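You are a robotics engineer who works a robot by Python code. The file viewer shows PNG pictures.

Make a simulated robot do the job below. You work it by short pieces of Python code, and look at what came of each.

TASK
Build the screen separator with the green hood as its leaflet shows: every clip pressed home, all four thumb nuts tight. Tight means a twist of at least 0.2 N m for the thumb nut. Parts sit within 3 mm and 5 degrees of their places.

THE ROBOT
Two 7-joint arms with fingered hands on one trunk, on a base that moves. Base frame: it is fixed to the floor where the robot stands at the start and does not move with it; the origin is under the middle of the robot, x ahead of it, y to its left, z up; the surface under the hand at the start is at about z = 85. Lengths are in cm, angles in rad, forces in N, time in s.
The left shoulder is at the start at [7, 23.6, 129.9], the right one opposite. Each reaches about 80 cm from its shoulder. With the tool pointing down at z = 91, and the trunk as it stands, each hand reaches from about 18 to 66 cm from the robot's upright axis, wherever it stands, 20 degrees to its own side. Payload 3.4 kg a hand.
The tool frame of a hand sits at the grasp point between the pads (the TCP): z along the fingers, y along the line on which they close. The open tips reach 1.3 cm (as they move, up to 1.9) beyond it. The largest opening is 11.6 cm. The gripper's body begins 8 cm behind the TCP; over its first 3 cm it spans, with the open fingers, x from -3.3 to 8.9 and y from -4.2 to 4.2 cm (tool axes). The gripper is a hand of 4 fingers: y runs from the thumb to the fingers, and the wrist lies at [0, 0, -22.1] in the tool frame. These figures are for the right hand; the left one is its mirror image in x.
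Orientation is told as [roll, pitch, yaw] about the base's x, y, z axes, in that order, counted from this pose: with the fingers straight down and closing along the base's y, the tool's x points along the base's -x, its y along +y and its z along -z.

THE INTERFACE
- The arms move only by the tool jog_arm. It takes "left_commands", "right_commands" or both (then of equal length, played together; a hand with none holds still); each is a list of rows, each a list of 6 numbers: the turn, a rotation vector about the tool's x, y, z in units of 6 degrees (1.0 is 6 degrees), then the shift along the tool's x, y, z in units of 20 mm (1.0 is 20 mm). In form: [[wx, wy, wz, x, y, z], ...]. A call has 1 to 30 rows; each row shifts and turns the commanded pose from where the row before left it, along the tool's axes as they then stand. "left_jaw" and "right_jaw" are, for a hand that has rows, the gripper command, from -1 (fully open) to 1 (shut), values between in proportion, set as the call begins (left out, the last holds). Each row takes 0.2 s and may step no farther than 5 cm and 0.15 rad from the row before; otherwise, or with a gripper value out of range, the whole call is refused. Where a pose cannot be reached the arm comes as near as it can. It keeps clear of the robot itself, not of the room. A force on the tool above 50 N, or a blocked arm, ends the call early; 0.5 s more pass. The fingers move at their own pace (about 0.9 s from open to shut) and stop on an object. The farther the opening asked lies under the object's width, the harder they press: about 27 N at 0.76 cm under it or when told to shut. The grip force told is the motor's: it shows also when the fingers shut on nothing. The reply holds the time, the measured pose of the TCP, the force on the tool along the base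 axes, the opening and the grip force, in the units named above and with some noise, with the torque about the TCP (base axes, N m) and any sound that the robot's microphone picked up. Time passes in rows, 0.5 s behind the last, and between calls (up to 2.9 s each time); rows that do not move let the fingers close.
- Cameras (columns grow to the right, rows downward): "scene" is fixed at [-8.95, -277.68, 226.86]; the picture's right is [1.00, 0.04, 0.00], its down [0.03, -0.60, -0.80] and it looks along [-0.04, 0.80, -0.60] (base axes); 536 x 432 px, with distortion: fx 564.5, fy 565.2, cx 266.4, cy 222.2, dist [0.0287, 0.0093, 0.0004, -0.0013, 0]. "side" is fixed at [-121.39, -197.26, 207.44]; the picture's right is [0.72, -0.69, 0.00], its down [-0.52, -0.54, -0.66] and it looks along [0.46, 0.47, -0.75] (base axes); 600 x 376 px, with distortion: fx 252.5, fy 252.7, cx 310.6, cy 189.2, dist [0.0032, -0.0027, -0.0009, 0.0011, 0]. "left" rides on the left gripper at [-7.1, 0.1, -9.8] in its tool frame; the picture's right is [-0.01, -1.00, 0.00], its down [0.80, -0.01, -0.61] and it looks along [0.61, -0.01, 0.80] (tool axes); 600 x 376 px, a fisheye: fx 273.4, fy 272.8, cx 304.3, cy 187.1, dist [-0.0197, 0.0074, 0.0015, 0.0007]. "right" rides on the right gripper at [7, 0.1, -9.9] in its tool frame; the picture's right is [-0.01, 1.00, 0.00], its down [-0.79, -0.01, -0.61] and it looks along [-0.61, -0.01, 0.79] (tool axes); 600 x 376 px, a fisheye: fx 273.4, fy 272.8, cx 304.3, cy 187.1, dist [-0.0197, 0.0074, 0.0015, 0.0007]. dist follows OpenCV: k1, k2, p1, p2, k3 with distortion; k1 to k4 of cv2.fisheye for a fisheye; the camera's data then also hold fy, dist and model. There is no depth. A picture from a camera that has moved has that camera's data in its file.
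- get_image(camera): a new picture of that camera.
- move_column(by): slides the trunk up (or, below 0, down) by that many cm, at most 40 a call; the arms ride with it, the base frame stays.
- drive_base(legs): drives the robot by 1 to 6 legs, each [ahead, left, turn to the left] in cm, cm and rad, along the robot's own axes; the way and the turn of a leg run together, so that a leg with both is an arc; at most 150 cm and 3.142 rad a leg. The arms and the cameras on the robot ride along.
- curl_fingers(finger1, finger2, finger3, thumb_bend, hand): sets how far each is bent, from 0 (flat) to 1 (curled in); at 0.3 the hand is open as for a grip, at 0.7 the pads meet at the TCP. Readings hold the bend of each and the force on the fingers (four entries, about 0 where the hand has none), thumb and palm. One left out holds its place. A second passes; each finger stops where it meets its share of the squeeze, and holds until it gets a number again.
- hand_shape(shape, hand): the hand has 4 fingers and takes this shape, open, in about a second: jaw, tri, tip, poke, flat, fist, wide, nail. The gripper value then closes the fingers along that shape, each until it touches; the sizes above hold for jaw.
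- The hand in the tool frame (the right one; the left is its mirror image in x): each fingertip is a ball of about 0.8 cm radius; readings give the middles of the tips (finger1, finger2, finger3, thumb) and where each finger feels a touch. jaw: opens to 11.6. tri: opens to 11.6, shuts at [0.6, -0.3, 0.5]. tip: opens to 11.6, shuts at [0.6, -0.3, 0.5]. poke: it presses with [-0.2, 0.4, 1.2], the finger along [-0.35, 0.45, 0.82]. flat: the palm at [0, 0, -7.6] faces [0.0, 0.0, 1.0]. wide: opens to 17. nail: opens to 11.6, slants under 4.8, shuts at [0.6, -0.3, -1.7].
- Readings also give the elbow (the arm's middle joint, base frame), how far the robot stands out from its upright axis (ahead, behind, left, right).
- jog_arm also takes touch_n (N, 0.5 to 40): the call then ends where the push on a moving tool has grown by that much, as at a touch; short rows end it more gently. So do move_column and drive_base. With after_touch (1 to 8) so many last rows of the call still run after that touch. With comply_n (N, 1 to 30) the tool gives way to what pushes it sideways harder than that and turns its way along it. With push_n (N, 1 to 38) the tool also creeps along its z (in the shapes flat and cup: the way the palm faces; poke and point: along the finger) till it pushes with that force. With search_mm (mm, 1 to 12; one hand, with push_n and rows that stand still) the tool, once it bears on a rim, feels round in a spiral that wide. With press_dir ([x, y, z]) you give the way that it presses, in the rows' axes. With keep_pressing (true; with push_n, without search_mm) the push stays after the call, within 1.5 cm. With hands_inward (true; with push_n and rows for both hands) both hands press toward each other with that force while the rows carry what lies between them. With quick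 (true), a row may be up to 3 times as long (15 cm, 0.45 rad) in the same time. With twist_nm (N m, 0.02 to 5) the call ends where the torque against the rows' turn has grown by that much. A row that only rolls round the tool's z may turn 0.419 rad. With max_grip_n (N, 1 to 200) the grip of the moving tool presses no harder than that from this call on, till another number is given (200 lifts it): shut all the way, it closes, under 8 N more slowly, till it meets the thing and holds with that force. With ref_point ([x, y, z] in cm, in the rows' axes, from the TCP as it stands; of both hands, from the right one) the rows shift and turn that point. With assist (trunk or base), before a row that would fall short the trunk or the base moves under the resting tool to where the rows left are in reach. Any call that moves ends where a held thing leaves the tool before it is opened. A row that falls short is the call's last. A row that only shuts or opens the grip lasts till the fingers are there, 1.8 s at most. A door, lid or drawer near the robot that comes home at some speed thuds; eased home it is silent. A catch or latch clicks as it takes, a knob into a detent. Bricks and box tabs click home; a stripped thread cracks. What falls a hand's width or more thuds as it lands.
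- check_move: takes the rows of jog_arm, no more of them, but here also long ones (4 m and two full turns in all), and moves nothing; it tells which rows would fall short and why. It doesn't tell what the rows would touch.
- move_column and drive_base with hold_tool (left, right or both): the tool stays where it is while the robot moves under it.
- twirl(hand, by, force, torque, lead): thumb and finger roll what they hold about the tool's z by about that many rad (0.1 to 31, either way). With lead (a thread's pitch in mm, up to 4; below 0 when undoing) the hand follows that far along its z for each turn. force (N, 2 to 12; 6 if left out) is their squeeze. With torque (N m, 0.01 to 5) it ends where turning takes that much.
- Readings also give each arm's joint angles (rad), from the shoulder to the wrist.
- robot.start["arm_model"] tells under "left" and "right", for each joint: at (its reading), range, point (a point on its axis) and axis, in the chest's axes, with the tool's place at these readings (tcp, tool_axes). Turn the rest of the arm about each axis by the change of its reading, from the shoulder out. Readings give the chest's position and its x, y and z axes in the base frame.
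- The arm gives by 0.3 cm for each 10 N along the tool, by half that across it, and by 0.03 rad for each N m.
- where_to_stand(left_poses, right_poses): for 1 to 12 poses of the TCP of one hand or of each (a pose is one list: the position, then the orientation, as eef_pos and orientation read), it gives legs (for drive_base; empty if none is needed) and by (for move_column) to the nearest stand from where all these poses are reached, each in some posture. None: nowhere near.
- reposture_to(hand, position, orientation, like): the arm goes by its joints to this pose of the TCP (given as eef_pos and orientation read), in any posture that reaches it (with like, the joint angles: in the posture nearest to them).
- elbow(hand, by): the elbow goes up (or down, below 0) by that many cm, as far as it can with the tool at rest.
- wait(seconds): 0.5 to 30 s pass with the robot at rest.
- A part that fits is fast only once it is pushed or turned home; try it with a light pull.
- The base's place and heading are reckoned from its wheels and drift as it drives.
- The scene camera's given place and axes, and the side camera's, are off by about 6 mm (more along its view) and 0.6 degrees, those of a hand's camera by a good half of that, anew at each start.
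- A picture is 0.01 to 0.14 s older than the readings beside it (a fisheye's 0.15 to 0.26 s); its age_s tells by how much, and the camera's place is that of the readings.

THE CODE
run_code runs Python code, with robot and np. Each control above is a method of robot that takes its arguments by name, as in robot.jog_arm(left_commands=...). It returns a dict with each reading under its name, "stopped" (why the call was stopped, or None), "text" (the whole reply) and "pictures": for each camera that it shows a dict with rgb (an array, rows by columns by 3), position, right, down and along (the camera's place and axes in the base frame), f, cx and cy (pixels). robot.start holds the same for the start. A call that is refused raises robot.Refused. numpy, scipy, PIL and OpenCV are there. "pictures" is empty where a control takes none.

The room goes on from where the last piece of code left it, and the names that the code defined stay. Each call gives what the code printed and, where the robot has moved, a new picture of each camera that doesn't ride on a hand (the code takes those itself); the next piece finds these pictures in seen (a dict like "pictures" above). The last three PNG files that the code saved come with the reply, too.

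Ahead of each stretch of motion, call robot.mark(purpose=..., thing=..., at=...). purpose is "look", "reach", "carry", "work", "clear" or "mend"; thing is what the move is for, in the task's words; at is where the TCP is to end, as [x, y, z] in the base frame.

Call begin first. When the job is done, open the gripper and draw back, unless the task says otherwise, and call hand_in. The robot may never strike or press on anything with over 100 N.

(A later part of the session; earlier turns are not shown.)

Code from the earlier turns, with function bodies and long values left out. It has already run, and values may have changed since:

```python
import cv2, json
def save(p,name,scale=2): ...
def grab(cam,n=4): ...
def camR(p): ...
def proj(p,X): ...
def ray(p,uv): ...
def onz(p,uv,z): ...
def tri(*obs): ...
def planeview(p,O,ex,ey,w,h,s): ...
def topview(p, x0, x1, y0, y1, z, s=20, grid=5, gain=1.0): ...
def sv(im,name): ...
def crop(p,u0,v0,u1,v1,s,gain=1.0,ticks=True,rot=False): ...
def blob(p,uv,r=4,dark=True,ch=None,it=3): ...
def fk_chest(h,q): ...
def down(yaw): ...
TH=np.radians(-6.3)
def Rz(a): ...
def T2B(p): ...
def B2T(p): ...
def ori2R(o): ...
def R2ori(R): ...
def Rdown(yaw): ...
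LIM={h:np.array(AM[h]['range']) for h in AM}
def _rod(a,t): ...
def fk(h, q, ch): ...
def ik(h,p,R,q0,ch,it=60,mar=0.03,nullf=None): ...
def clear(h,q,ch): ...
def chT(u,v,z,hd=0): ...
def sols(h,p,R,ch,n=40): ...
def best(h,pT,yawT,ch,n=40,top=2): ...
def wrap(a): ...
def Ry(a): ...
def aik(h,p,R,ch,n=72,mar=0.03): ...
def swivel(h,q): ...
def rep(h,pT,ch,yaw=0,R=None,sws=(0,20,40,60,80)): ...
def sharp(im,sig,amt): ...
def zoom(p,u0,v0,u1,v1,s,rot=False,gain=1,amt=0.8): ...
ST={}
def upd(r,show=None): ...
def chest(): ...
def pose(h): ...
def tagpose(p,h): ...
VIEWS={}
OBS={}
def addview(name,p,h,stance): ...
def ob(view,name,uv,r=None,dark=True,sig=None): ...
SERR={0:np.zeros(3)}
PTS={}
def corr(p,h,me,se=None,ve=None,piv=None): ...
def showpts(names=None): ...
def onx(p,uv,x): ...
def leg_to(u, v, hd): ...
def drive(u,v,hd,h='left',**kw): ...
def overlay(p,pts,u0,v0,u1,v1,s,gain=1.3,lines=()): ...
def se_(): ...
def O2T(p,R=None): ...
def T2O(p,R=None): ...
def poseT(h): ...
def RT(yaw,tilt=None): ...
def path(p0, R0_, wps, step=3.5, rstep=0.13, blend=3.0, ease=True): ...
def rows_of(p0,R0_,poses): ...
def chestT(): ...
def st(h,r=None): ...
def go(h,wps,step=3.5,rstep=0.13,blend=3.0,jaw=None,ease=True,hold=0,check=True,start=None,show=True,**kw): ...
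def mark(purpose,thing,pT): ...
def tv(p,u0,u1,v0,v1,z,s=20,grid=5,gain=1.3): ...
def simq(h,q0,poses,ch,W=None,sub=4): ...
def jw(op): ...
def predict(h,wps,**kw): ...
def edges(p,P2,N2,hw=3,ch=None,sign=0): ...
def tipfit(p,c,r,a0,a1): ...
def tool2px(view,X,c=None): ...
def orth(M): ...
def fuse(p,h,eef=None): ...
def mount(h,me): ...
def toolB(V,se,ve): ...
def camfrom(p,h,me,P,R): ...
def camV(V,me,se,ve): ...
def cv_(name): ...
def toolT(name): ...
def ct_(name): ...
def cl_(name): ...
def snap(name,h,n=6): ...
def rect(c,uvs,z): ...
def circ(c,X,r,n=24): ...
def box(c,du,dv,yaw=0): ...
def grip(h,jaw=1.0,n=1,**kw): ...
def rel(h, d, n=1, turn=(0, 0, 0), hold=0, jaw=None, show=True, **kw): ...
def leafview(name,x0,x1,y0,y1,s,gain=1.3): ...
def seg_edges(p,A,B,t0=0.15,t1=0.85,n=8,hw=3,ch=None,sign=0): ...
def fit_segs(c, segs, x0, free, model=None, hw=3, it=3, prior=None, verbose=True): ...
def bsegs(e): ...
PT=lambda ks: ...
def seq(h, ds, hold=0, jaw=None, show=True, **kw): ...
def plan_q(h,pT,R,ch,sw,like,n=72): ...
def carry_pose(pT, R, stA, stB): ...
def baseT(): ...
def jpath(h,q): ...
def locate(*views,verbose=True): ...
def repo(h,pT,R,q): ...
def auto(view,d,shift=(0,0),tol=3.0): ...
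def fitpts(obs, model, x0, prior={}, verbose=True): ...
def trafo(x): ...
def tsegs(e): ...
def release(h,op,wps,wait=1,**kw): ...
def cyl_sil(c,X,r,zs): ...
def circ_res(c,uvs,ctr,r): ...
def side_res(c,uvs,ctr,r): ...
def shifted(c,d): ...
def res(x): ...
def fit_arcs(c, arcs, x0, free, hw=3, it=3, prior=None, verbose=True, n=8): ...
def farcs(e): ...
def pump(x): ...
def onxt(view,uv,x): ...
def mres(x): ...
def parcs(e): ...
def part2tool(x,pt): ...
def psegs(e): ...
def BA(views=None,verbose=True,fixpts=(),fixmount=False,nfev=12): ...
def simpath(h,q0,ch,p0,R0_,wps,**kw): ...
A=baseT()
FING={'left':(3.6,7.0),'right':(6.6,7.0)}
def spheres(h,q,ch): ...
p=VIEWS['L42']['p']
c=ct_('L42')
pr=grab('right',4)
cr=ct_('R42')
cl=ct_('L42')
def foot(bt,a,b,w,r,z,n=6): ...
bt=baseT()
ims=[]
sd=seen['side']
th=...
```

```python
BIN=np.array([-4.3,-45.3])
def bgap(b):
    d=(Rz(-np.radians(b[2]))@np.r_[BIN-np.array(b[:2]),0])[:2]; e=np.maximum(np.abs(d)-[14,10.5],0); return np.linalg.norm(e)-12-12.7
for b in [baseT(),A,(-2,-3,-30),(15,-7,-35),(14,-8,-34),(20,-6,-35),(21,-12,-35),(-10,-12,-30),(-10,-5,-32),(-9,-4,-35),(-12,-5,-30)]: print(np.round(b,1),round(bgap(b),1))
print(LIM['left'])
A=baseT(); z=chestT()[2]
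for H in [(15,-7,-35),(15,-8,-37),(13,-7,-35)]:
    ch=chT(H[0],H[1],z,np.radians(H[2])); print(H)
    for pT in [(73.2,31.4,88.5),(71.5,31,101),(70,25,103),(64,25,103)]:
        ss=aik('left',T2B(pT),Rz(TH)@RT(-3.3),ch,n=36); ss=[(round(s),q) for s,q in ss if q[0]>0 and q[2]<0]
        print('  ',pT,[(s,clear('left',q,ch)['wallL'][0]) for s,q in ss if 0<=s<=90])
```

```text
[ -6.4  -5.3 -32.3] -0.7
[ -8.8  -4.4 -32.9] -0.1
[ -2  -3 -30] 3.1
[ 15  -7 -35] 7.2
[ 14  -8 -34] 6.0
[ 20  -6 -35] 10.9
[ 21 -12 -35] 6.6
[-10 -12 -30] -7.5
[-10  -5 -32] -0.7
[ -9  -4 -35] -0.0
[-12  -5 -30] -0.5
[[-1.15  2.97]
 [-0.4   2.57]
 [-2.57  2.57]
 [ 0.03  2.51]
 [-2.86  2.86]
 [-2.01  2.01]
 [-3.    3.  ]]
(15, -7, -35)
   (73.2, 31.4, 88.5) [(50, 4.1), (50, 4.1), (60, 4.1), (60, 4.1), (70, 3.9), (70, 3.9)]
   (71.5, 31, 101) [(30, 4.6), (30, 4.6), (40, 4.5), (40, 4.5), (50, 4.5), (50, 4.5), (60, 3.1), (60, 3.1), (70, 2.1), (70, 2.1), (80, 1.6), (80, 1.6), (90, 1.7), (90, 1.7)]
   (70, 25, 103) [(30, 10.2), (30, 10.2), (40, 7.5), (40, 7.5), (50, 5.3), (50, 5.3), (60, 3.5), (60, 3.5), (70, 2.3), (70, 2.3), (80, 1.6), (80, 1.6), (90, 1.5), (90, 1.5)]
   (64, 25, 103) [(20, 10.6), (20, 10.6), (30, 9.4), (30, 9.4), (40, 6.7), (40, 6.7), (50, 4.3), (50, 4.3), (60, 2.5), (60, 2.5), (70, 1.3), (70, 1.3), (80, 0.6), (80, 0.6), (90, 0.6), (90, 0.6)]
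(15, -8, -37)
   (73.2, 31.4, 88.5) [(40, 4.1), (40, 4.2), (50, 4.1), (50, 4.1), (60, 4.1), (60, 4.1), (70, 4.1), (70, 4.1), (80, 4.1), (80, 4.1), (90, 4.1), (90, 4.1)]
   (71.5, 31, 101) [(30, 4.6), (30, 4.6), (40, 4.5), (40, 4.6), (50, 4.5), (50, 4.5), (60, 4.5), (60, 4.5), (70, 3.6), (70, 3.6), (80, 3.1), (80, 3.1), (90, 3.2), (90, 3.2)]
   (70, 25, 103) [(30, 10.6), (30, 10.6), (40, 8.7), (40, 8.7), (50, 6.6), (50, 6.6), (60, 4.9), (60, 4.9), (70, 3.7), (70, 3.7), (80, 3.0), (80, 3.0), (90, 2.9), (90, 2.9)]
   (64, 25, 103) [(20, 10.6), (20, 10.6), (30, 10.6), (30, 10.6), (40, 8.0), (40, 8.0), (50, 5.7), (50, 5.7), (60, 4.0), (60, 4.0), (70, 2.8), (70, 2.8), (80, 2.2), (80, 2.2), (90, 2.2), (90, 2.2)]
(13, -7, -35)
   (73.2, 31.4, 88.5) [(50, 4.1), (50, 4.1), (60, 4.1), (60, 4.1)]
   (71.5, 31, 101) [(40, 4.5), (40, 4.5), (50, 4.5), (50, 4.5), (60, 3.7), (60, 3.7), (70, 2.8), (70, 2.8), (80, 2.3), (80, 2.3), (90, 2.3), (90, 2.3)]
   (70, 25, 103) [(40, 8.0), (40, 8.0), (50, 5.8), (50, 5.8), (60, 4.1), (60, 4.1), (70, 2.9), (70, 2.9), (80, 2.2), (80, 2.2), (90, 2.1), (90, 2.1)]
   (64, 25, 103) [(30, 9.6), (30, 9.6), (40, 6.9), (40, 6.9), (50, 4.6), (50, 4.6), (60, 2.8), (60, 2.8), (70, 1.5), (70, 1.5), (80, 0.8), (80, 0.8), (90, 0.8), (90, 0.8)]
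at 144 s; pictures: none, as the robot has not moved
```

```python
def drive_sim(h,q,A,Bs,z=None):
    z=z or chestT()[2]; out=[]; cur=np.array(A,float)
    for B in Bs:
        B=np.array(B,float); D=np.radians(B[2]-cur[2]); d=(Rz(-np.radians(cur[2]))@np.r_[B[:2]-cur[:2],0])[:2]
        Mx=lambda D_:np.eye(2) if abs(D_)<1e-6 else np.array([[np.sin(D_),-(1-np.cos(D_))],[1-np.cos(D_),np.sin(D_)]])/D_
        a=np.linalg.solve(Mx(D),d)
        for s in np.linspace(0,1,8):
            e=Rz(np.radians(cur[2]))@np.r_[Mx(D*s)@a*s,0]; out.append((cur[0]+e[0],cur[1]+e[1],cur[2]+np.degrees(D)*s))
        cur=B
    cl=[clear(h,q,chT(b[0],b[1],z,np.radians(b[2]))) for b in out]
    print('  drive gap',[round(bgap(b),1) for b in out],{k:min(c[k] for c in cl) for k in cl[0]}); return out
H=(15,-8.5,-34); pre=(48,30,103); Rp=RT(-1.6)
for sw in (30,40,50):
    q,s=plan_q('left',pre,Rp,chestT(),sw,[1.5,1.4,-2.3,1.3,2.1,-1.2,1.5]); print(sw,q,s); jpath('left',q)
    drive_sim('left',q,A,[H]); p1,R1=carry_pose(pre,Rp,H,A); print('  lands',p1)
    ch=chT(H[0],H[1],z,np.radians(H[2]))
    qs=simpath('left',q,ch,p1,R1,[((73.2,31.4,98),RT(-3.3)),((73.2,31.4,88.5),RT(-3.3))])
```

```text
30 [ 0.03  2.25 -0.92  1.77  2.36 -0.78  1.61] 29.999999999999993
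{'leaf': (12.4, 'cam'), 'wallL': (0.8, 'elbow'), 'wallB': (30.5, 'cam')}
[[37.3, -0.4, 108.1], [36.3, 3.4, 102.8], [37.9, 11.2, 99.5], [41.7, 21.8, 99.5], [48.1, 30.0, 103.1]]
  drive gap [np.float64(-0.7), np.float64(-0.5), np.float64(0.2), np.float64(1.1), np.float64(2.3), np.float64(3.6), np.float64(4.8), np.float64(6.1)] {'leaf': (6.4, 'knuckle'), 'wallL': (5.6, 'knuckle'), 'wallB': (8.1, 'cam')}
  lands [ 70.42  25.22 103.  ]
  q [-0.14  1.71 -0.8   1.26  2.14 -0.77  1.5 ] sw 40 {'leaf': (7.6, 'knuckle'), 'wallL': (4.2, 'knuckle'), 'wallB': (5.4, 'cam')} maxq4 1.72 err 0.1
40 [ 0.22  2.17 -0.97  1.77  2.16 -0.88  1.72] 40.00000000000001
{'leaf': (11.6, 'cam'), 'wallL': (0.7, 'elbow'), 'wallB': (30.5, 'cam')}
[[37.3, -0.4, 108.1], [37.5, 3.2, 103.3], [39.5, 10.7, 100.0], [42.9, 20.9, 99.6], [48.1, 30.1, 103.1]]
  drive gap [np.float64(-0.7), np.float64(-0.5), np.float64(0.2), np.float64(1.1), np.float64(2.3), np.float64(3.6), np.float64(4.8), np.float64(6.1)] {'leaf': (6.4, 'knuckle'), 'wallL': (4.4, 'elbow'), 'wallB': (8.1, 'cam')}
  lands [ 70.42  25.22 103.  ]
  q [ 0.14  1.69 -1.02  1.26  2.06 -0.81  1.53] sw 44 {'leaf': (7.7, 'knuckle'), 'wallL': (4.1, 'knuckle'), 'wallB': (5.4, 'cam')} maxq4 1.72 err 0.1
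50 [ 0.45  2.09 -1.06  1.77  2.   -0.99  1.8 ] 49.99999999999999
{'leaf': (10.8, 'cam'), 'wallL': (0.6, 'elbow'), 'wallB': (30.5, 'cam')}
[[37.3, -0.4, 108.1], [38.6, 3.1, 104.0], [41.1, 10.1, 100.8], [44.1, 20.0, 100.0], [48.0, 30.1, 103.1]]
  drive gap [np.float64(-0.7), np.float64(-0.5), np.float64(0.2), np.float64(1.1), np.float64(2.3), np.float64(3.6), np.float64(4.8), np.float64(6.1)] {'leaf': (6.4, 'knuckle'), 'wallL': (2.3, 'elbow'), 'wallB': (8.2, 'cam')}
  lands [ 70.42  25.22 103.  ]
  q [ 0.39  1.67 -1.23  1.26  2.01 -0.83  1.55] sw 46 {'leaf': (7.7, 'knuckle'), 'wallL': (4.1, 'knuckle'), 'wallB': (5.4, 'cam')} maxq4 1.72 err 0.1
at 144 s; pictures: none, as the robot has not moved
```

```python
def sws(h,pT,R,b,z=None,key='wallL'):
    ch=chT(b[0],b[1],z or chestT()[2],np.radians(b[2])); ss=aik(h,T2B(pT),Rz(TH)@R,ch,n=24); o={}
    for s,q in ss:
        if -30<=s<=120: o.setdefault(round(s),[]).append(q)
    return ' '.join('%d:%.0f(%s)'%(s,clear(h,o[s][0],ch)[key][0],'/'.join(sorted({'%.1f'%q[0] for q in o[s]}))) for s in sorted(o))
for hd,K,F in [(-34,(15,-8.5),(-9,-4)),(-48,(15,-6),(-12,-3)),(-60,(14,-5),(-14,-3))]:
    K=K+(hd,);F=F+(hd,); print('hd',hd,'gaps',round(bgap(K),1),round(bgap(F),1))
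    for nm,b,pT,yw in [('pick',K,(73.2,31.4,88.5),-3.3),('lift',K,(66,27,100.5),-3.3),('back',F,(40,29,100.5),-3.3),('mid',F,(40,14,100.5),-45),('over',F,(35.4,-.75,100.5),-90),('down',F,(35.4,-.75,89.3),-90),('knob',F,(49,38,87),-90),('disp',F,(46,-27,87),-90),('FL',F,(31,10.4,96),-90)]:
        print('  ',nm,sws('left',pT,RT(yw),b))
```

```text
hd -34 gaps 6.1 0.1
   pick 0:4(-1.0) 15:4(-0.8) 30:4(-0.5) 45:4(0.2) 60:4(1.7) 75:4(-0.9) 90:4(-0.7) 105:4(-0.5) 120:4(-0.4/2.8)
   lift -15:9(2.5) 0:9(-0.4/2.8) 15:9(-0.1) 30:9(0.2) 45:6(0.5) 60:3(0.9) 75:2(1.3) 90:2(1.7) 105:3(-1.0/2.1) 120:6(-0.8/2.4)
   back -15:7(2.6) 0:7(2.8) 15:7(-0.1) 30:5(0.2) 45:2(0.5) 60:-1(0.9) 75:-3(1.3) 90:-3(1.7) 105:-1(-1.1/2.1) 120:1(-0.8/2.4)
   mid -15:22(2.5) 30:11(-0.2) 45:6(0.0) 60:2(0.3) 75:0(1.0) 90:-0(1.9) 105:0(-0.8/2.4) 120:3(-0.5)
   over 45:16(-0.6) 60:12(-0.7) 75:9(-1.0/2.1) 90:7(1.2) 105:7(0.4) 120:9(0.2)
   down 45:19(-1.1) 75:11(1.5) 90:9(0.8) 105:8(0.3) 120:9(0.0)
   knob 0:0(-1.1) 15:0(-0.9) 30:0(-0.7) 45:0(0.6) 60:0(-1.1) 75:0(-0.8) 90:0(-0.6) 105:0(-0.5) 120:0(-0.4/2.8)
   disp 45:25(1.4) 60:25(1.4) 75:25(1.3) 90:25(1.2) 105:25(1.1) 120:25(1.1)
   FL 30:13(-0.4) 45:7(-0.2) 60:3(0.2) 75:0(1.0) 90:-1(1.9) 105:-0(-0.9) 120:2(-0.7)
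hd -48 gaps 5.5 0.9
   pick -15:4(-0.8/2.4) 0:4(-0.3/2.8) 15:4(0.3) 30:4(0.8) 45:4(1.2) 60:4(1.6) 75:4(1.8) 90:4(-1.1/2.0) 105:4(-0.9/2.2) 120:4(-0.7/2.4)
   lift -15:9(-0.4/2.8) 0:9(-0.1) 15:9(0.2) 30:9(0.5) 45:8(0.8) 60:5(1.1) 75:4(1.4) 120:8(-0.9)
   back -15:7(-0.4/2.7) 0:7(-0.1) 15:7(0.2) 30:7(0.5) 45:5(0.8) 60:2(1.1) 75:1(1.4) 90:1(1.7) 120:5(-0.9)
   mid -15:22(2.6) 0:22(2.8) 15:19(-0.1) 30:13(0.2) 45:8(0.5) 60:5(0.9) 75:3(1.3) 90:2(1.7) 105:4(-1.1/2.0) 120:6(-0.8/2.3)
   over 30:22(-0.3) 45:16(-0.1) 60:12(0.1) 75:9(0.7) 90:8(1.9) 105:8(-0.7) 120:10(-0.5)
   down 15:29(-0.9) 30:25(-0.8) 45:19(-0.8) 60:15(-0.7) 75:11(-0.8) 90:10(-0.6) 105:9(-0.6) 120:10(-0.5)
   knob -15:0(-1.1/2.1) 0:0(-0.5/2.6) 15:0(0.5) 30:0(1.2) 45:0(1.6) 60:0(1.8) 75:0(-1.1/2.0) 90:0(-0.9/2.2) 105:0(-0.8/2.4) 120:0(-0.6/2.5)
   disp 45:29(1.5) 60:29(1.4) 75:29(1.3) 90:29(1.2) 105:29(1.0) 120:29(0.9)
   FL 
hd -60 gaps 3.4 2.9
   pick -15:4(0.1) 0:4(0.6) 15:4(0.9) 30:4(1.2) 45:4(1.4) 60:4(1.6) 75:4(1.8) 90:4(2.0) 105:4(-1.0) 120:4(-0.8)
   lift -15:9(-0.1) 0:9(0.2) 15:9(0.5) 120:9(-1.0)
   back -15:7(-0.1) 0:7(0.2) 15:7(0.5) 30:7(0.7) 120:7(-1.0)
   mid -15:22(2.7) 0:22(-0.1) 15:21(0.2) 30:16(0.5) 45:12(0.8) 60:9(1.1) 75:7(1.4) 120:10(-0.9)
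   over -15:34(2.6) 30:23(0.1) 45:18(0.4) 60:14(0.8) 75:11(1.3) 90:10(1.7) 105:10(-1.1/2.0) 120:12(-0.8/2.3)
   down 15:31(-0.6/2.6) 30:25(-0.3/2.9) 45:20(0.3) 60:15(1.0) 75:12(1.6) 90:11(2.0) 105:11(-1.0) 120:13(-0.8)
   knob 60:0(1.9) 75:0(-1.1/2.0) 90:0(-1.0/2.2) 105:0(-0.9/2.3) 120:0(-0.7/2.4)
   disp 45:34(1.6) 60:34(1.5) 75:34(1.2) 90:34(1.0) 105:34(0.8) 120:34(0.6)
   FL -15:28(-0.5/2.7) 0:27(-0.2) 15:21(0.2) 30:15(0.5) 45:11(0.9) 60:8(1.2) 120:12(-1.0)
at 144 s; pictures: none, as the robot has not moved
```

```python
q0=np.array(ST['left_joint angles']); ch0=chestT(); res=[]
for pre in [(48,30,103),(50,27,104),(52,27,105),(49,25,106),(54,28,104)]:
    ss=aik('left',T2B(pre),Rz(TH)@RT(-1.6),ch0,n=36)
    for s,q in ss:
        if -20<=s<=50:
            cl=[clear('left',q0+(q-q0)*t,ch0) for t in np.linspace(0,1,11)]
            P=[B2T(fk('left',q0+(q-q0)*t,ch0)[0]) for t in np.linspace(0,1,11)]
            res.append((min(c['wallL'][0] for c in cl),min(c['leaf'][0] for c in cl),round(min(p[2] for p in P),1),pre,round(s),np.round(q,2).tolist(),round(np.abs(q-q0).max(),1)))
res.sort(key=lambda a:-a[0])
for r in res[:25]: print(r)
```

```text
(1.8, 8.6, np.float64(100.6), (54, 28, 104), 50, [0.08, 2.0, -0.66, 1.54, 2.08, -1.07, 1.78], np.float64(1.8))
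(1.8, 1.1, np.float64(104.1), (54, 28, 104), 50, [0.08, 2.0, -0.66, 1.54, -1.06, 1.07, -1.37], np.float64(3.7))
(1.6, 9.7, np.float64(100.0), (54, 28, 104), 40, [-0.09, 2.1, -0.63, 1.54, 2.25, -0.97, 1.7], np.float64(1.9))
(1.6, 0.2, np.float64(104.2), (54, 28, 104), 40, [-0.09, 2.1, -0.63, 1.54, -0.89, 0.97, -1.44], np.float64(3.7))
(1.4, 9.9, np.float64(101.2), (52, 27, 105), 50, [0.19, 2.05, -0.75, 1.66, 2.07, -1.05, 1.83], np.float64(1.6))
(1.4, 3.0, np.float64(105.1), (52, 27, 105), 50, [0.19, 2.05, -0.75, 1.66, -1.07, 1.05, -1.31], np.float64(3.6))
(1.3, 10.4, np.float64(99.7), (54, 28, 104), 30, [-0.23, 2.2, -0.64, 1.54, 2.44, -0.89, 1.6], np.float64(2.1))
(1.3, 1.6, np.float64(104.2), (54, 28, 104), 30, [-0.23, 2.2, -0.64, 1.54, -0.7, 0.89, -1.54], np.float64(3.8))
(1.2, 10.8, np.float64(100.7), (52, 27, 105), 40, [0.01, 2.16, -0.71, 1.66, 2.23, -0.95, 1.75], np.float64(1.8))
(1.2, 1.7, np.float64(105.1), (52, 27, 105), 40, [0.01, 2.16, -0.71, 1.66, -0.91, 0.95, -1.39], np.float64(3.7))
(1.1, 10.6, np.float64(100.9), (50, 27, 104), 50, [0.29, 2.07, -0.86, 1.75, 2.03, -1.01, 1.86], np.float64(1.5))
(1.1, 3.7, np.float64(104.1), (50, 27, 104), 50, [0.29, 2.07, -0.86, 1.75, -1.12, 1.01, -1.28], np.float64(3.6))
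(1.1, 11.5, np.float64(99.6), (54, 28, 104), 20, [-0.35, 2.3, -0.66, 1.54, 2.66, -0.82, 1.47], np.float64(2.2))
(1.1, 1.2, np.float64(103.4), (54, 28, 104), 20, [-0.35, 2.3, -0.66, 1.54, -0.48, 0.82, -1.67], np.float64(4.0))
(1.0, 11.3, np.float64(100.3), (50, 27, 104), 40, [0.09, 2.17, -0.8, 1.75, 2.19, -0.91, 1.78], np.float64(1.7))
(1.0, 2.5, np.float64(104.1), (50, 27, 104), 40, [0.09, 2.17, -0.8, 1.75, -0.95, 0.91, -1.36], np.float64(3.6))
(1.0, 11.6, np.float64(100.4), (52, 27, 105), 30, [-0.13, 2.26, -0.7, 1.66, 2.43, -0.86, 1.64], np.float64(2.0))
(1.0, 2.3, np.float64(105.2), (52, 27, 105), 30, [-0.13, 2.26, -0.7, 1.66, -0.72, 0.86, -1.5], np.float64(3.8))
(1.0, 2.5, np.float64(101.3), (54, 28, 104), 10, [-0.46, 2.4, -0.7, 1.54, -0.25, 0.78, -1.82], np.float64(4.1))
(0.9, 12.3, np.float64(100.0), (50, 27, 104), 30, [-0.07, 2.27, -0.77, 1.75, 2.38, -0.81, 1.67], np.float64(1.9))
(0.9, 2.7, np.float64(104.1), (50, 27, 104), 30, [-0.07, 2.27, -0.77, 1.75, -0.76, 0.81, -1.47], np.float64(3.8))
(0.8, 12.4, np.float64(99.0), (48, 30, 103), 30, [0.03, 2.25, -0.92, 1.77, 2.36, -0.78, 1.61], np.float64(1.8))
(0.8, 2.6, np.float64(102.8), (48, 30, 103), 30, [0.03, 2.25, -0.92, 1.77, -0.78, 0.78, -1.53], np.float64(3.8))
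(0.8, 2.9, np.float64(101.8), (52, 27, 105), 10, [-0.38, 2.46, -0.75, 1.66, -0.26, 0.75, -1.8], np.float64(4.1))
(0.8, 12.5, np.float64(100.3), (52, 27, 105), 20, [-0.26, 2.36, -0.72, 1.66, 2.64, -0.79, 1.51], np.float64(2.1))
at 144 s; pictures: none, as the robot has not moved
```

```python
p0,R0_=poseT('left'); A=baseT()
for K,F in [((10,-5.5,-48),(-12,-3,-48)),((10,-5,-55),(-13,-3,-55)),((12,-7.5,-40),(-11,-3,-48))]:
    print('K',K,'F',F); FING['left']=(3.6,7)
    drive_sim('left',q0,A,[K]); p1,R1=carry_pose(p0,R0_,K,A); print('  lands',p1,np.degrees(R2ori(R1))); ch=chT(K[0],K[1],z,np.radians(K[2]))
    qs=simpath('left',q0,ch,p1,R1,[((58,5,108),RT(-35)),((59,23,107),RT(-15)),((72,31,101),RT(-3.3))])
    FING['left']=(9,9.5)
    qs=simpath('left',qs[-1],ch,(72,31,101),RT(-3.3),[((73.2,31.4,95),RT(-3.3)),((73.2,31.4,88.5),RT(-3.3))])
    qs=simpath('left',qs[-1],ch,(73.2,31.4,88.5),RT(-3.3),[((72.5,30.5,97),RT(-3.3)),((69,26,101),RT(-3.3))])
    drive_sim('left',qs[-1],K,[F]); p2,R2=carry_pose((69,26,101),RT(-3.3),F,K); print('  lands',p2); chF=chT(F[0],F[1],z,np.radians(F[2]))
    qs=simpath('left',qs[-1],chF,p2,R2,[((41,14,101),RT(-45)),((35.4,-.75,101),RT(-90))])
    qs=simpath('left',qs[-1],chF,(35.4,-.75,101),RT(-90),[((35.4,-.75,89.3),RT(-90))])
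FING['left']=(3.6,7)
```

```text
K (10, -5.5, -48) F (-12, -3, -48)
  drive gap [np.float64(-0.7), np.float64(-0.4), np.float64(0.0), np.float64(0.5), np.float64(1.0), np.float64(1.5), np.float64(2.1), np.float64(2.7)] {'leaf': (7.4, 'knuckle'), 'wallL': (6.8, 'elbow'), 'wallB': (27.0, 'elbow')}
  lands [ 53.63 -12.97 107.87] [ -0.17   0.06 -60.32]
  q [ 1.58  2.15 -1.78  1.4   1.6  -1.37  1.6 ] sw 82 {'leaf': (3.9, 'tip'), 'wallL': (3.7, 'elbow'), 'wallB': (6.8, 'cam')} maxq4 2.46 err 0.5
  q [ 1.8   1.94 -2.36  1.1   1.78 -1.03  1.49] sw 64 {'leaf': (10.8, 'knuckle'), 'wallL': (1.3, 'knuckle'), 'wallB': (5.6, 'cam')} maxq4 1.36 err 0.5
  q [ 1.54  2.24 -1.76  1.68  1.57 -1.36  1.8 ] sw 82 {'leaf': (5.0, 'knuckle'), 'wallL': (1.5, 'knuckle'), 'wallB': (5.8, 'cam')} maxq4 1.68 err 0.5
  drive gap [np.float64(2.7), np.float64(1.3), np.float64(0.3), np.float64(-0.4), np.float64(-0.7), np.float64(-0.5), np.float64(-0.0), np.float64(0.9)] {'leaf': (5.0, 'knuckle'), 'wallL': (2.1, 'elbow'), 'wallB': (9.8, 'cam')}
  lands [ 47.   28.5 101. ]
  q [ 1.49  1.8  -1.76  2.37  1.39 -1.38  1.43] sw 85 {'leaf': (12.3, 'tip'), 'wallL': (2.0, 'elbow'), 'wallB': (32.4, 'cam')} maxq4 2.37 err 0.5
  q [ 1.32  1.6  -1.99  2.17  1.15 -1.03  1.54] sw 73 {'leaf': (9.6, 'tip'), 'wallL': (8.1, 'elbow'), 'wallB': (45.1, 'tip')} maxq4 2.36 err 0.5
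K (10, -5, -55) F (-13, -3, -55)
  drive gap [np.float64(-0.7), np.float64(-0.4), np.float64(0.0), np.float64(0.4), np.float64(0.8), np.float64(1.2), np.float64(1.6), np.float64(1.9)] {'leaf': (8.3, 'knuckle'), 'wallL': (6.8, 'elbow'), 'wallB': (24.5, 'elbow')}
  lands [ 52.39 -17.73 107.87] [ -0.17   0.06 -67.32]
  q [ 1.51  2.3  -1.78  1.37  1.66 -1.33  1.53] sw 78 {'leaf': (2.7, 'tip'), 'wallL': (4.2, 'knuckle'), 'wallB': (6.8, 'cam')} maxq4 2.49 err 0.5
  q [ 1.81  2.12 -2.28  1.07  1.71 -1.07  1.43] sw 69 {'leaf': (10.9, 'knuckle'), 'wallL': (1.3, 'knuckle'), 'wallB': (5.6, 'cam')} maxq4 1.34 err 0.5
  q [ 1.46  2.4  -1.76  1.67  1.63 -1.3   1.73] sw 77 {'leaf': (5.0, 'knuckle'), 'wallL': (1.4, 'knuckle'), 'wallB': (5.7, 'cam')} maxq4 1.67 err 0.5
  drive gap [np.float64(1.9), np.float64(0.6), np.float64(-0.2), np.float64(-0.7), np.float64(-0.7), np.float64(-0.3), np.float64(0.5), np.float64(1.8)] {'leaf': (5.0, 'knuckle'), 'wallL': (4.7, 'elbow'), 'wallB': (9.8, 'cam')}
  lands [ 46.  28. 101.]
  q [ 1.4   2.03 -1.7   2.4   1.41 -1.33  1.35] sw 82 {'leaf': (12.3, 'tip'), 'wallL': (4.6, 'elbow'), 'wallB': (33.2, 'cam')} maxq4 2.40 err 0.5
  q [ 1.28  1.8  -2.    2.2   1.15 -0.97  1.49] sw 68 {'leaf': (9.5, 'tip'), 'wallL': (9.1, 'elbow'), 'wallB': (45.0, 'tip')} maxq4 2.39 err 0.5
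K (12, -7.5, -40) F (-11, -3, -48)
  drive gap [np.float64(-0.7), np.float64(-0.5), np.float64(-0.1), np.float64(0.5), np.float64(1.3), np.float64(2.2), np.float64(3.2), np.float64(4.2)] {'leaf': (5.2, 'tip'), 'wallL': (6.8, 'elbow'), 'wallB': (25.9, 'cam')}
  lands [ 56.24  -8.82 107.87] [ -0.17   0.06 -52.32]
  q [ 1.9   2.06 -1.9   1.45  1.43 -1.51  1.63] sw 94 {'leaf': (4.0, 'tip'), 'wallL': (3.1, 'elbow'), 'wallB': (6.9, 'cam')} maxq4 2.45 err 0.5
  q [ 2.06  1.88 -2.5   1.16  1.62 -1.09  1.55] sw 73 {'leaf': (10.8, 'knuckle'), 'wallL': (1.3, 'knuckle'), 'wallB': (5.7, 'cam')} maxq4 1.41 err 0.5
  q [ 1.86  2.15 -1.89  1.72  1.4  -1.52  1.82] sw 95 {'leaf': (4.9, 'knuckle'), 'wallL': (1.5, 'knuckle'), 'wallB': (5.8, 'cam')} maxq4 1.72 err 0.5
  drive gap [np.float64(4.2), np.float64(2.2), np.float64(0.5), np.float64(-0.7), np.float64(-1.3), np.float64(-1.3), np.float64(-0.6), np.float64(0.7)] {'leaf': (2.9, 'tip'), 'wallL': (3.5, 'elbow'), 'wallB': (9.9, 'cam')}
  lands [ 50.11  22.24 101.  ]
  q [ 1.79  1.83 -2.03  2.41  1.35 -1.45  1.44] sw 90 {'leaf': (10.6, 'cam'), 'wallL': (2.3, 'elbow'), 'wallB': (29.9, 'cam')} maxq4 2.41 err 0.5
  q [ 1.63  1.61 -2.31  2.21  1.12 -1.04  1.57] sw 74 {'leaf': (9.6, 'tip'), 'wallL': (7.6, 'elbow'), 'wallB': (45.1, 'tip')} maxq4 2.39 err 0.5
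at 144 s; pictures: none, as the robot has not moved
```

```python
K=(8,-3,-55)
drive_sim('left',q0,A,[K]); print(carry_pose(p0,R0_,K,A)[0])
mark('reach','green hood',(72,31,101))
drive(*K)
p=snap('L43','left'); print(baseT(),bgap(baseT()))
sv(overlay(cv_('L43'),PTS,0,0,600,376,2),'a.png')
```

```text
drive gap [np.float64(-0.7), np.float64(-0.2), np.float64(0.3), np.float64(0.9), np.float64(1.4), np.float64(1.8), np.float64(2.3), np.float64(2.7)] {'leaf': (10.0, 'knuckle'), 'wallL': (6.8, 'elbow'), 'wallB': (26.5, 'elbow')}
[ 50.39 -15.73 107.87]
leg [ 8.85 11.71 -0.4 ]
left t 146.2 T [ 50.42 -15.17 107.97] rpyT [ -0.11  -0.06 -66.62] F [-0.71  0.03  0.4 ] M [0.03 0.01 0.03] open 5.54 gf 0.1 ff [0.0, 0.0, 0.0, 0.1, 0.1, 0.1]
    q [ 1.84  1.41 -1.84  2.35  1.6  -1.54  2.29] sw 88 elbT [ 57.13  14.46 131.11] {'leaf': (9.8, 'knuckle'), 'wallL': (21.6, 'elbow'), 'wallB': (26.5, 'elbow')} chestT [  8.14  -3.04 129.77] hd -54.5
     ['stops so far: 1']
odo [7.82, -4.6, -1.05] stance 11
(np.float64(8.286511304915454), np.float64(-3.2732493700915968), np.float64(-54.46874462777332)) 2.6878034546573346
at 146 s; pictures: scene, side, a.png
```

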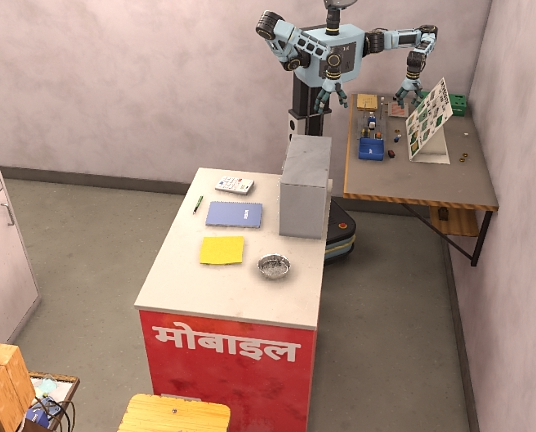

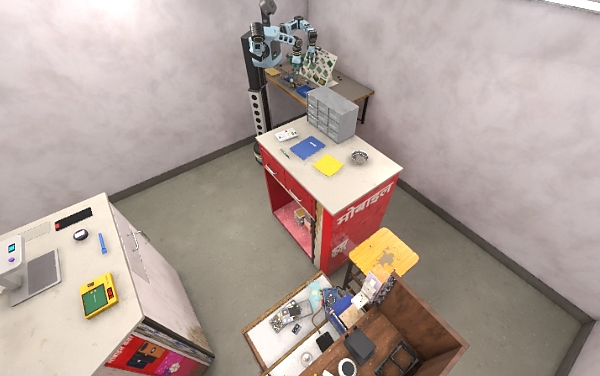

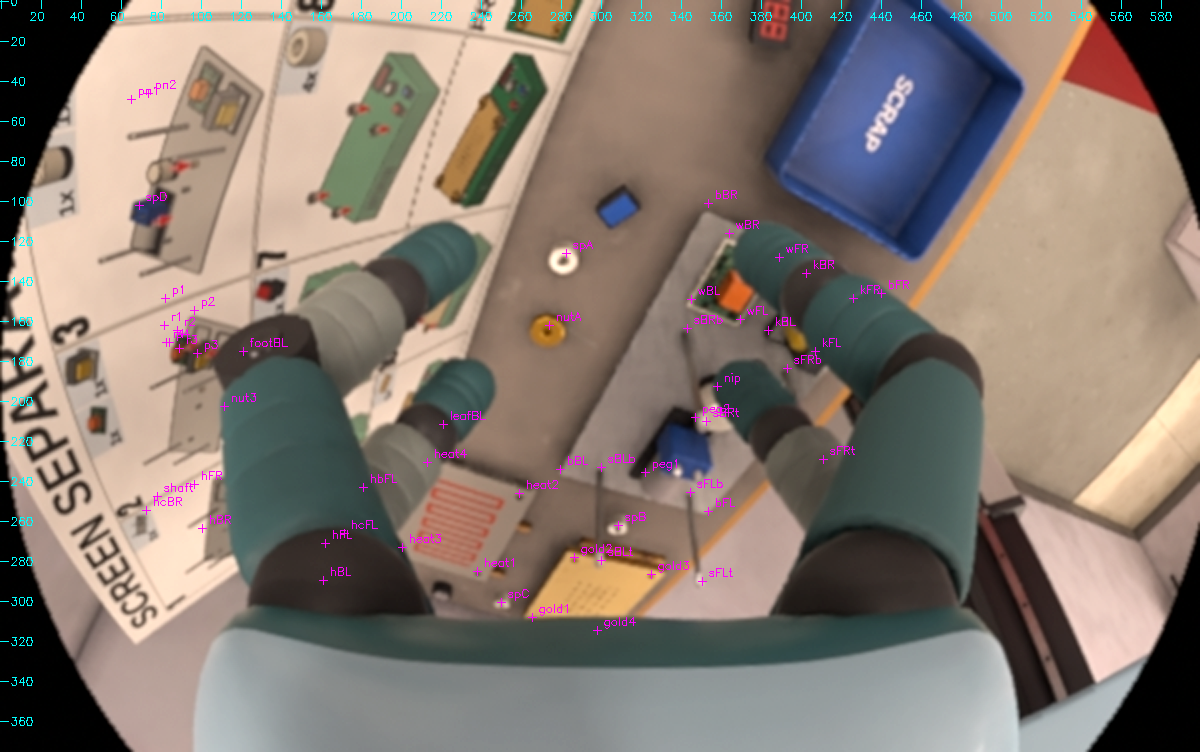

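```python
p=VIEWS['L43']['p']
sv(overlay(cv_('L43'),{k:PTS[k] for k in ['nutA','spA','spB','heat1','heat2','gold2','gold3','bBR','bBL','bFL','sBLb','sFLb','sBRb','spC']},220,90,380,310,5),'a.png')
OBS['L43']={}
auto('L43',{'nutA':4,'spA':4},shift=(-1,3.5))
auto('L43',{'spB':2.5,'heat1':3,'heat2':3,'gold2':3,'gold3':3},shift=(0,1))
locate('L43'); print(SERR[11],baseT())
```

```text
[('nutA', [-1.1, 3.1]), ('spA', [-1.6, 3.7])]
[('spB', 'lost'), ('heat1', [0.1, 1.4]), ('heat2', [-0.1, 2.3]), ('gold2', [-0.1, 1.3]), ('gold3', [-0.1, 0.8])]
{11: [0.1308, -0.4147, -0.0161]}
L43 rms 0.16 [0.0, -0.002, -0.01, 0.0, 0.001, -0.0] []
tool [ 50.38 -15.78 107.95] [ -0.15  -0.04 -66.95]
[ 0.13 -0.41 -0.02] (np.float64(8.326800564843545), np.float64(-3.604365235443194), np.float64(-54.7825331394772))
at 146 s; pictures: a.png
```

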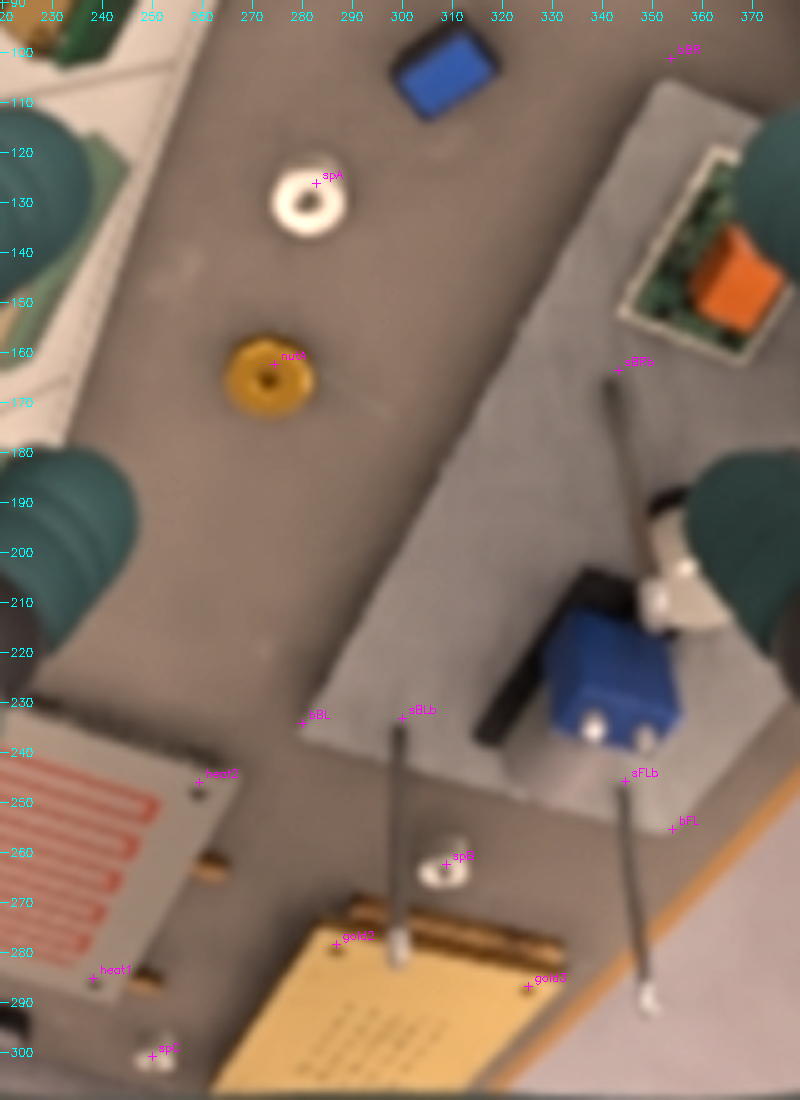

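```python
sv(leafview('L43',0,42,0,31,30),'lf.png')
wps=[((56,-6,109),RT(-55)),((58.5,6,109),RT(-35)),((60,23,108),RT(-15)),((72,30.8,101),RT(-3.3))]
qs=predict('left',wps); print(max(q[3] for q in qs),max(q[1] for q in qs),len(qs))
```

```text
pred q [ 1.46  2.22 -1.77  1.34  1.71 -1.31  1.57] sw 75 {'leaf': (0.3, 'tip'), 'wallL': (4.4, 'elbow'), 'wallB': (6.6, 'cam')}
2.5150798744203398 2.5453181732518098 18
at 146 s; pictures: lf.png
```

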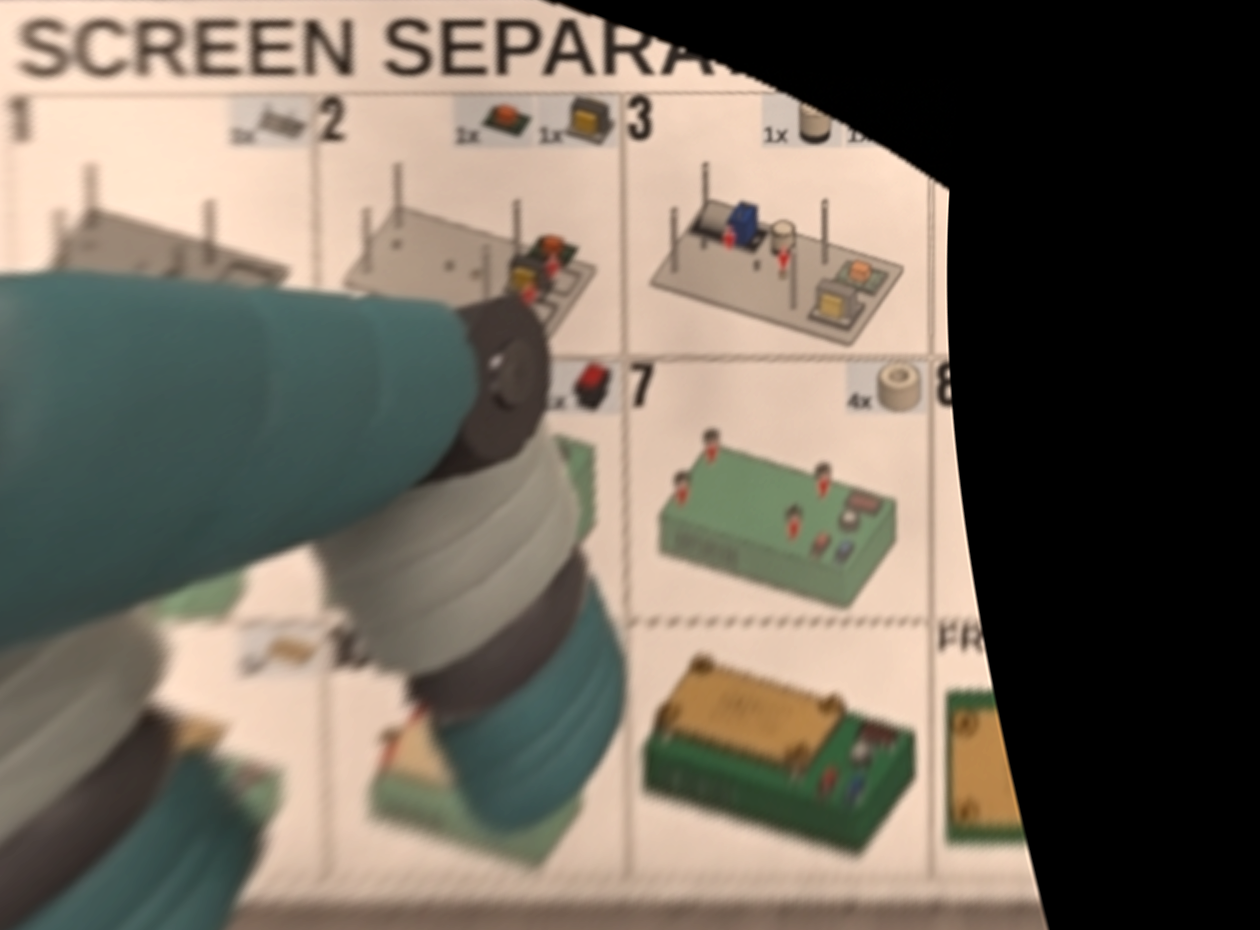

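```python
for wps in [[((60,-9,112),RT(-55)),((62,6,113),RT(-35)),((65,22,111),RT(-15)),((72,30.8,101),RT(-3.3))],
            [((61,-10,114),RT(-55)),((65,4,116),RT(-35)),((68,22,114),RT(-15)),((72,30.8,101),RT(-3.3))]]:
    qs=predict('left',wps); print(max(q[3] for q in qs),max(q[1] for q in qs),len(qs))
    p0,R0_=poseT('left'); ps=path(p0,R0_,wps)
    for q,(pp,_) in zip(qs,ps): print('   ',pp,q,'sw %.0f'%swivel('left',q),clear('left',q,chestT())['leaf'],clear('left',q,chestT())['wallL'],'err %.1f'%np.linalg.norm(B2T(fk('left',q,chestT())[0])-pp))
    print(robot.check_move(left_commands=rows_of(p0,R0_,ps))['text'][:300])
```

```text
pred q [ 1.98  2.29 -1.78  1.34  1.29 -1.61  1.55] sw 105 {'leaf': (2.5, 'tip'), 'wallL': (4.5, 'knuckle'), 'wallB': (6.6, 'cam')}
2.3353140410357733 2.426471898717019 18
    [ 51.74 -14.79 108.53] [ 1.85  1.46 -1.83  2.34  1.61 -1.57  2.26] sw 89 (9.0, 'knuckle') (20.9, 'elbow') err 0.3
    [ 54.43 -12.91 109.66] [ 1.88  1.55 -1.81  2.3   1.62 -1.62  2.19] sw 91 (7.3, 'knuckle') (18.7, 'elbow') err 0.3
    [ 57.12 -11.02 110.79] [ 1.9   1.63 -1.78  2.25  1.63 -1.67  2.13] sw 93 (5.6, 'tip') (17.0, 'elbow') err 0.3
    [ 59.34  -8.81 111.73] [ 1.92  1.7  -1.76  2.21  1.63 -1.73  2.08] sw 96 (4.2, 'tip') (15.5, 'elbow') err 0.3
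    [ 60.42  -5.81 112.21] [ 1.93  1.8  -1.73  2.21  1.62 -1.77  2.06] sw 99 (3.5, 'tip') (13.4, 'elbow') err 0.3
    [ 60.88  -2.38 112.44] [ 1.94  1.92 -1.7   2.23  1.61 -1.82  2.04] sw 101 (3.3, 'tip') (11.3, 'elbow') err 0.3
    [ 61.34   1.05 112.67] [ 1.95  2.03 -1.66  2.23  1.59 -1.87  2.01] sw 104 (3.1, 'tip') (9.6, 'elbow') err 0.3
    [ 61.81   4.48 112.85] [ 1.95  2.13 -1.63  2.22  1.57 -1.9   1.98] sw 107 (2.9, 'tip') (8.3, 'elbow') err 0.3
    [ 62.36   7.89 112.73] [ 1.95  2.22 -1.6   2.19  1.54 -1.92  1.93] sw 108 (2.5, 'tip') (7.3, 'elbow') err 0.3
    [ 62.99  11.28 112.34] [ 1.94  2.3  -1.57  2.15  1.51 -1.93  1.87] sw 109 (2.6, 'tip') (6.6, 'elbow') err 0.3
    [ 63.63  14.67 111.92] [ 1.93  2.36 -1.56  2.09  1.48 -1.93  1.82] sw 110 (3.8, 'tip') (6.1, 'elbow') err 0.3
    [ 64.26  18.05 111.49] [ 1.92  2.4  -1.54  2.02  1.45 -1.92  1.77] sw 111 (3.6, 'tip') (5.8, 'elbow') err 0.3
    [ 65.06  21.21 110.76] [ 1.91  2.43 -1.54  1.93  1.41 -1.9   1.72] sw 111 (4.9, 'knuckle') (5.6, 'elbow') err 0.3
    [ 66.35  23.69 109.07] [ 1.91  2.42 -1.57  1.83  1.37 -1.85  1.68] sw 110 (5.3, 'knuckle') (5.7, 'elbow') err 0.3
    [ 67.96  25.72 106.77] [ 1.92  2.4  -1.63  1.71  1.34 -1.78  1.64] sw 108 (6.7, 'knuckle') (5.9, 'elbow') err 0.3
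    [ 69.58  27.75 104.46] [ 1.94  2.37 -1.69  1.58  1.31 -1.71  1.61] sw 107 (9.1, 'knuckle') (6.2, 'elbow') err 0.3
    [ 71.19  29.78 102.15] [ 1.97  2.32 -1.75  1.43  1.29 -1.64  1.57] sw 105 (11.3, 'knuckle') (5.5, 'knuckle') err 0.3
    [ 72.   30.8 101. ] [ 1.98  2.29 -1.78  1.34  1.29 -1.61  1.55] sw 105 (12.6, 'knuckle') (4.5, 'knuckle') err 0.3
every row is in reach
left fingertips at the last pose, as now bent (base frame): [[77.1, 26.9, 100.5], [73.3, 27.3, 100.5], [72.3, 20.4, 100.4], [76.0, 19.7, 100.4]]
pred q [ 1.98  2.29 -1.78  1.34  1.29 -1.61  1.55] sw 105 {'leaf': (2.6, 'tip'), 'wallL': (4.5, 'knuckle'), 'wallB': (6.6, 'cam')}
2.3287104321815124 2.327093561144777 19
    [ 51.77 -14.99 108.75] [ 1.86  1.45 -1.82  2.33  1.62 -1.57  2.26] sw 89 (9.1, 'knuckle') (21.1, 'elbow') err 0.3
    [ 54.51 -13.51 110.31] [ 1.89  1.52 -1.8   2.28  1.64 -1.63  2.2 ] sw 91 (7.6, 'knuckle') (19.3, 'elbow') err 0.3
    [ 57.25 -12.03 111.87] [ 1.92  1.58 -1.77  2.22  1.66 -1.69  2.14] sw 93 (6.0, 'tip') (18.0, 'elbow') err 0.3
    [ 59.83 -10.37 113.33] [ 1.94  1.62 -1.74  2.15  1.67 -1.75  2.09] sw 96 (4.6, 'tip') (17.1, 'elbow') err 0.3
    [ 61.55  -7.85 114.27] [ 1.96  1.69 -1.72  2.12  1.66 -1.8   2.06] sw 99 (3.6, 'tip') (15.5, 'elbow') err 0.3
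    [ 62.55  -4.58 114.77] [ 1.98  1.8  -1.69  2.12  1.64 -1.86  2.05] sw 102 (3.2, 'tip') (13.6, 'elbow') err 0.3
    [ 63.5   -1.26 115.25] [ 1.99  1.89 -1.65  2.11  1.62 -1.91  2.02] sw 105 (3.1, 'tip') (11.9, 'elbow') err 0.3
    [ 64.43   2.06 115.69] [ 2.    1.97 -1.62  2.09  1.6  -1.96  2.  ] sw 108 (3.2, 'tip') (10.6, 'elbow') err 0.3
    [ 65.21   5.43 115.78] [ 1.98  2.04 -1.57  2.06  1.58 -1.98  1.96] sw 110 (3.1, 'tip') (9.5, 'elbow') err 0.3
    [ 65.81   8.84 115.46] [ 1.95  2.12 -1.53  2.02  1.55 -1.99  1.91] sw 110 (2.8, 'tip') (8.4, 'elbow') err 0.3
    [ 66.38  12.26 115.08] [ 1.94  2.19 -1.51  1.98  1.52 -1.99  1.85] sw 111 (3.4, 'tip') (7.5, 'elbow') err 0.3
    [ 66.95  15.67 114.7 ] [ 1.93  2.24 -1.49  1.92  1.48 -1.99  1.79] sw 112 (2.6, 'tip') (7.0, 'elbow') err 0.3
    [ 67.52  19.09 114.32] [ 1.92  2.28 -1.47  1.84  1.44 -1.98  1.74] sw 113 (3.6, 'tip') (6.6, 'elbow') err 0.3
    [ 68.18  22.02 113.17] [ 1.91  2.3  -1.48  1.77  1.41 -1.95  1.69] sw 112 (5.8, 'tip') (6.3, 'elbow') err 0.3
    [ 68.99  24.17 110.79] [ 1.91  2.32 -1.54  1.7   1.37 -1.88  1.66] sw 111 (5.9, 'knuckle') (6.3, 'elbow') err 0.3
    [ 69.85  26.07 107.99] [ 1.92  2.33 -1.61  1.62  1.34 -1.8   1.63] sw 109 (7.2, 'knuckle') (6.3, 'elbow') err 0.3
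    [ 70.71  27.96 105.2 ] [ 1.94  2.32 -1.68  1.52  1.31 -1.72  1.6 ] sw 107 (9.4, 'knuckle') (6.5, 'elbow') err 0.3
    [ 71.57  29.85 102.4 ] [ 1.97  2.3  -1.75  1.41  1.29 -1.65  1.57] sw 105 (11.4, 'knuckle') (5.4, 'knuckle') err 0.3
    [ 72.   30.8 101. ] [ 1.98  2.29 -1.78  1.34  1.29 -1.61  1.55] sw 105 (12.6, 'knuckle') (4.5, 'knuckle') err 0.3
every row is in reach
left fingertips at the last pose, as now bent (base frame): [[77.1, 26.8, 100.5], [73.3, 27.3, 100.5], [72.3, 20.4, 100.4], [76.0, 19.7, 100.4]]
at 146 s; pictures: scene, side
```

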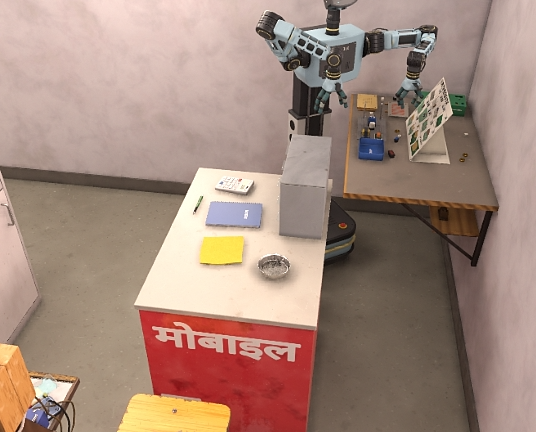

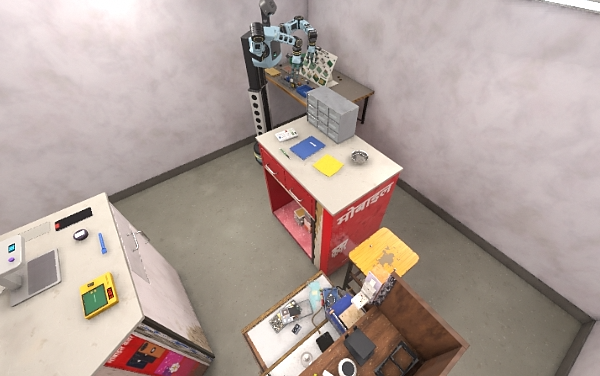

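```python
wps=[((58.5,-9,111.5),RT(-55)),((60.3,6,112.5),RT(-35)),((62.5,23,111),RT(-15)),((71.5,30.8,100),RT(-3.3))]
qs=predict('left',wps); print(max(q[3] for q in qs),max(q[1] for q in qs),len(qs))
go('left',wps,hold=2)
p=snap('L44','left')
sv(overlay(cv_('L44'),{k:PTS[k] for k in PTS if k[0]=='h' or k in('shaft','nut3','spD','footBL','leafBL','spC')},0,0,600,376,2,1.6),'a.png')
```

```text
pred q [ 2.    2.31 -1.81  1.36  1.28 -1.59  1.55] sw 105 {'leaf': (3.9, 'tip'), 'wallL': (4.5, 'knuckle'), 'wallB': (7.1, 'cam')}
2.3409420971926265 2.516297155583006 19
left t 151.2 T [71.73 30.8  99.89] rpyT [ 0.17  0.23 -3.56] F [-0.12  0.19  0.2 ] M [ 0.    0.   -0.02] open 5.54 gf 0.0 ff [0.0, 0.0, 0.0, 0.0, 0.0, 0.0]
    q [ 1.71  2.27 -1.8   1.37  1.5  -1.44  1.58] sw 88 elbT [ 41.47  30.03 126.33] {'leaf': (12.7, 'knuckle'), 'wallL': (4.5, 'knuckle'), 'wallB': (7.1, 'cam')} chestT [  8.21  -3.21 129.33] hd -54.8
     ['left_mean force: [0.18, 0.23, -0.18]', 'right_mean force: [0.31, -0.03, 0.24]', "left joints allow a turn about the tool's z of: [4.538, -1.396]", 'stops so far: 1']
at 151 s; pictures: scene, side, a.png
```

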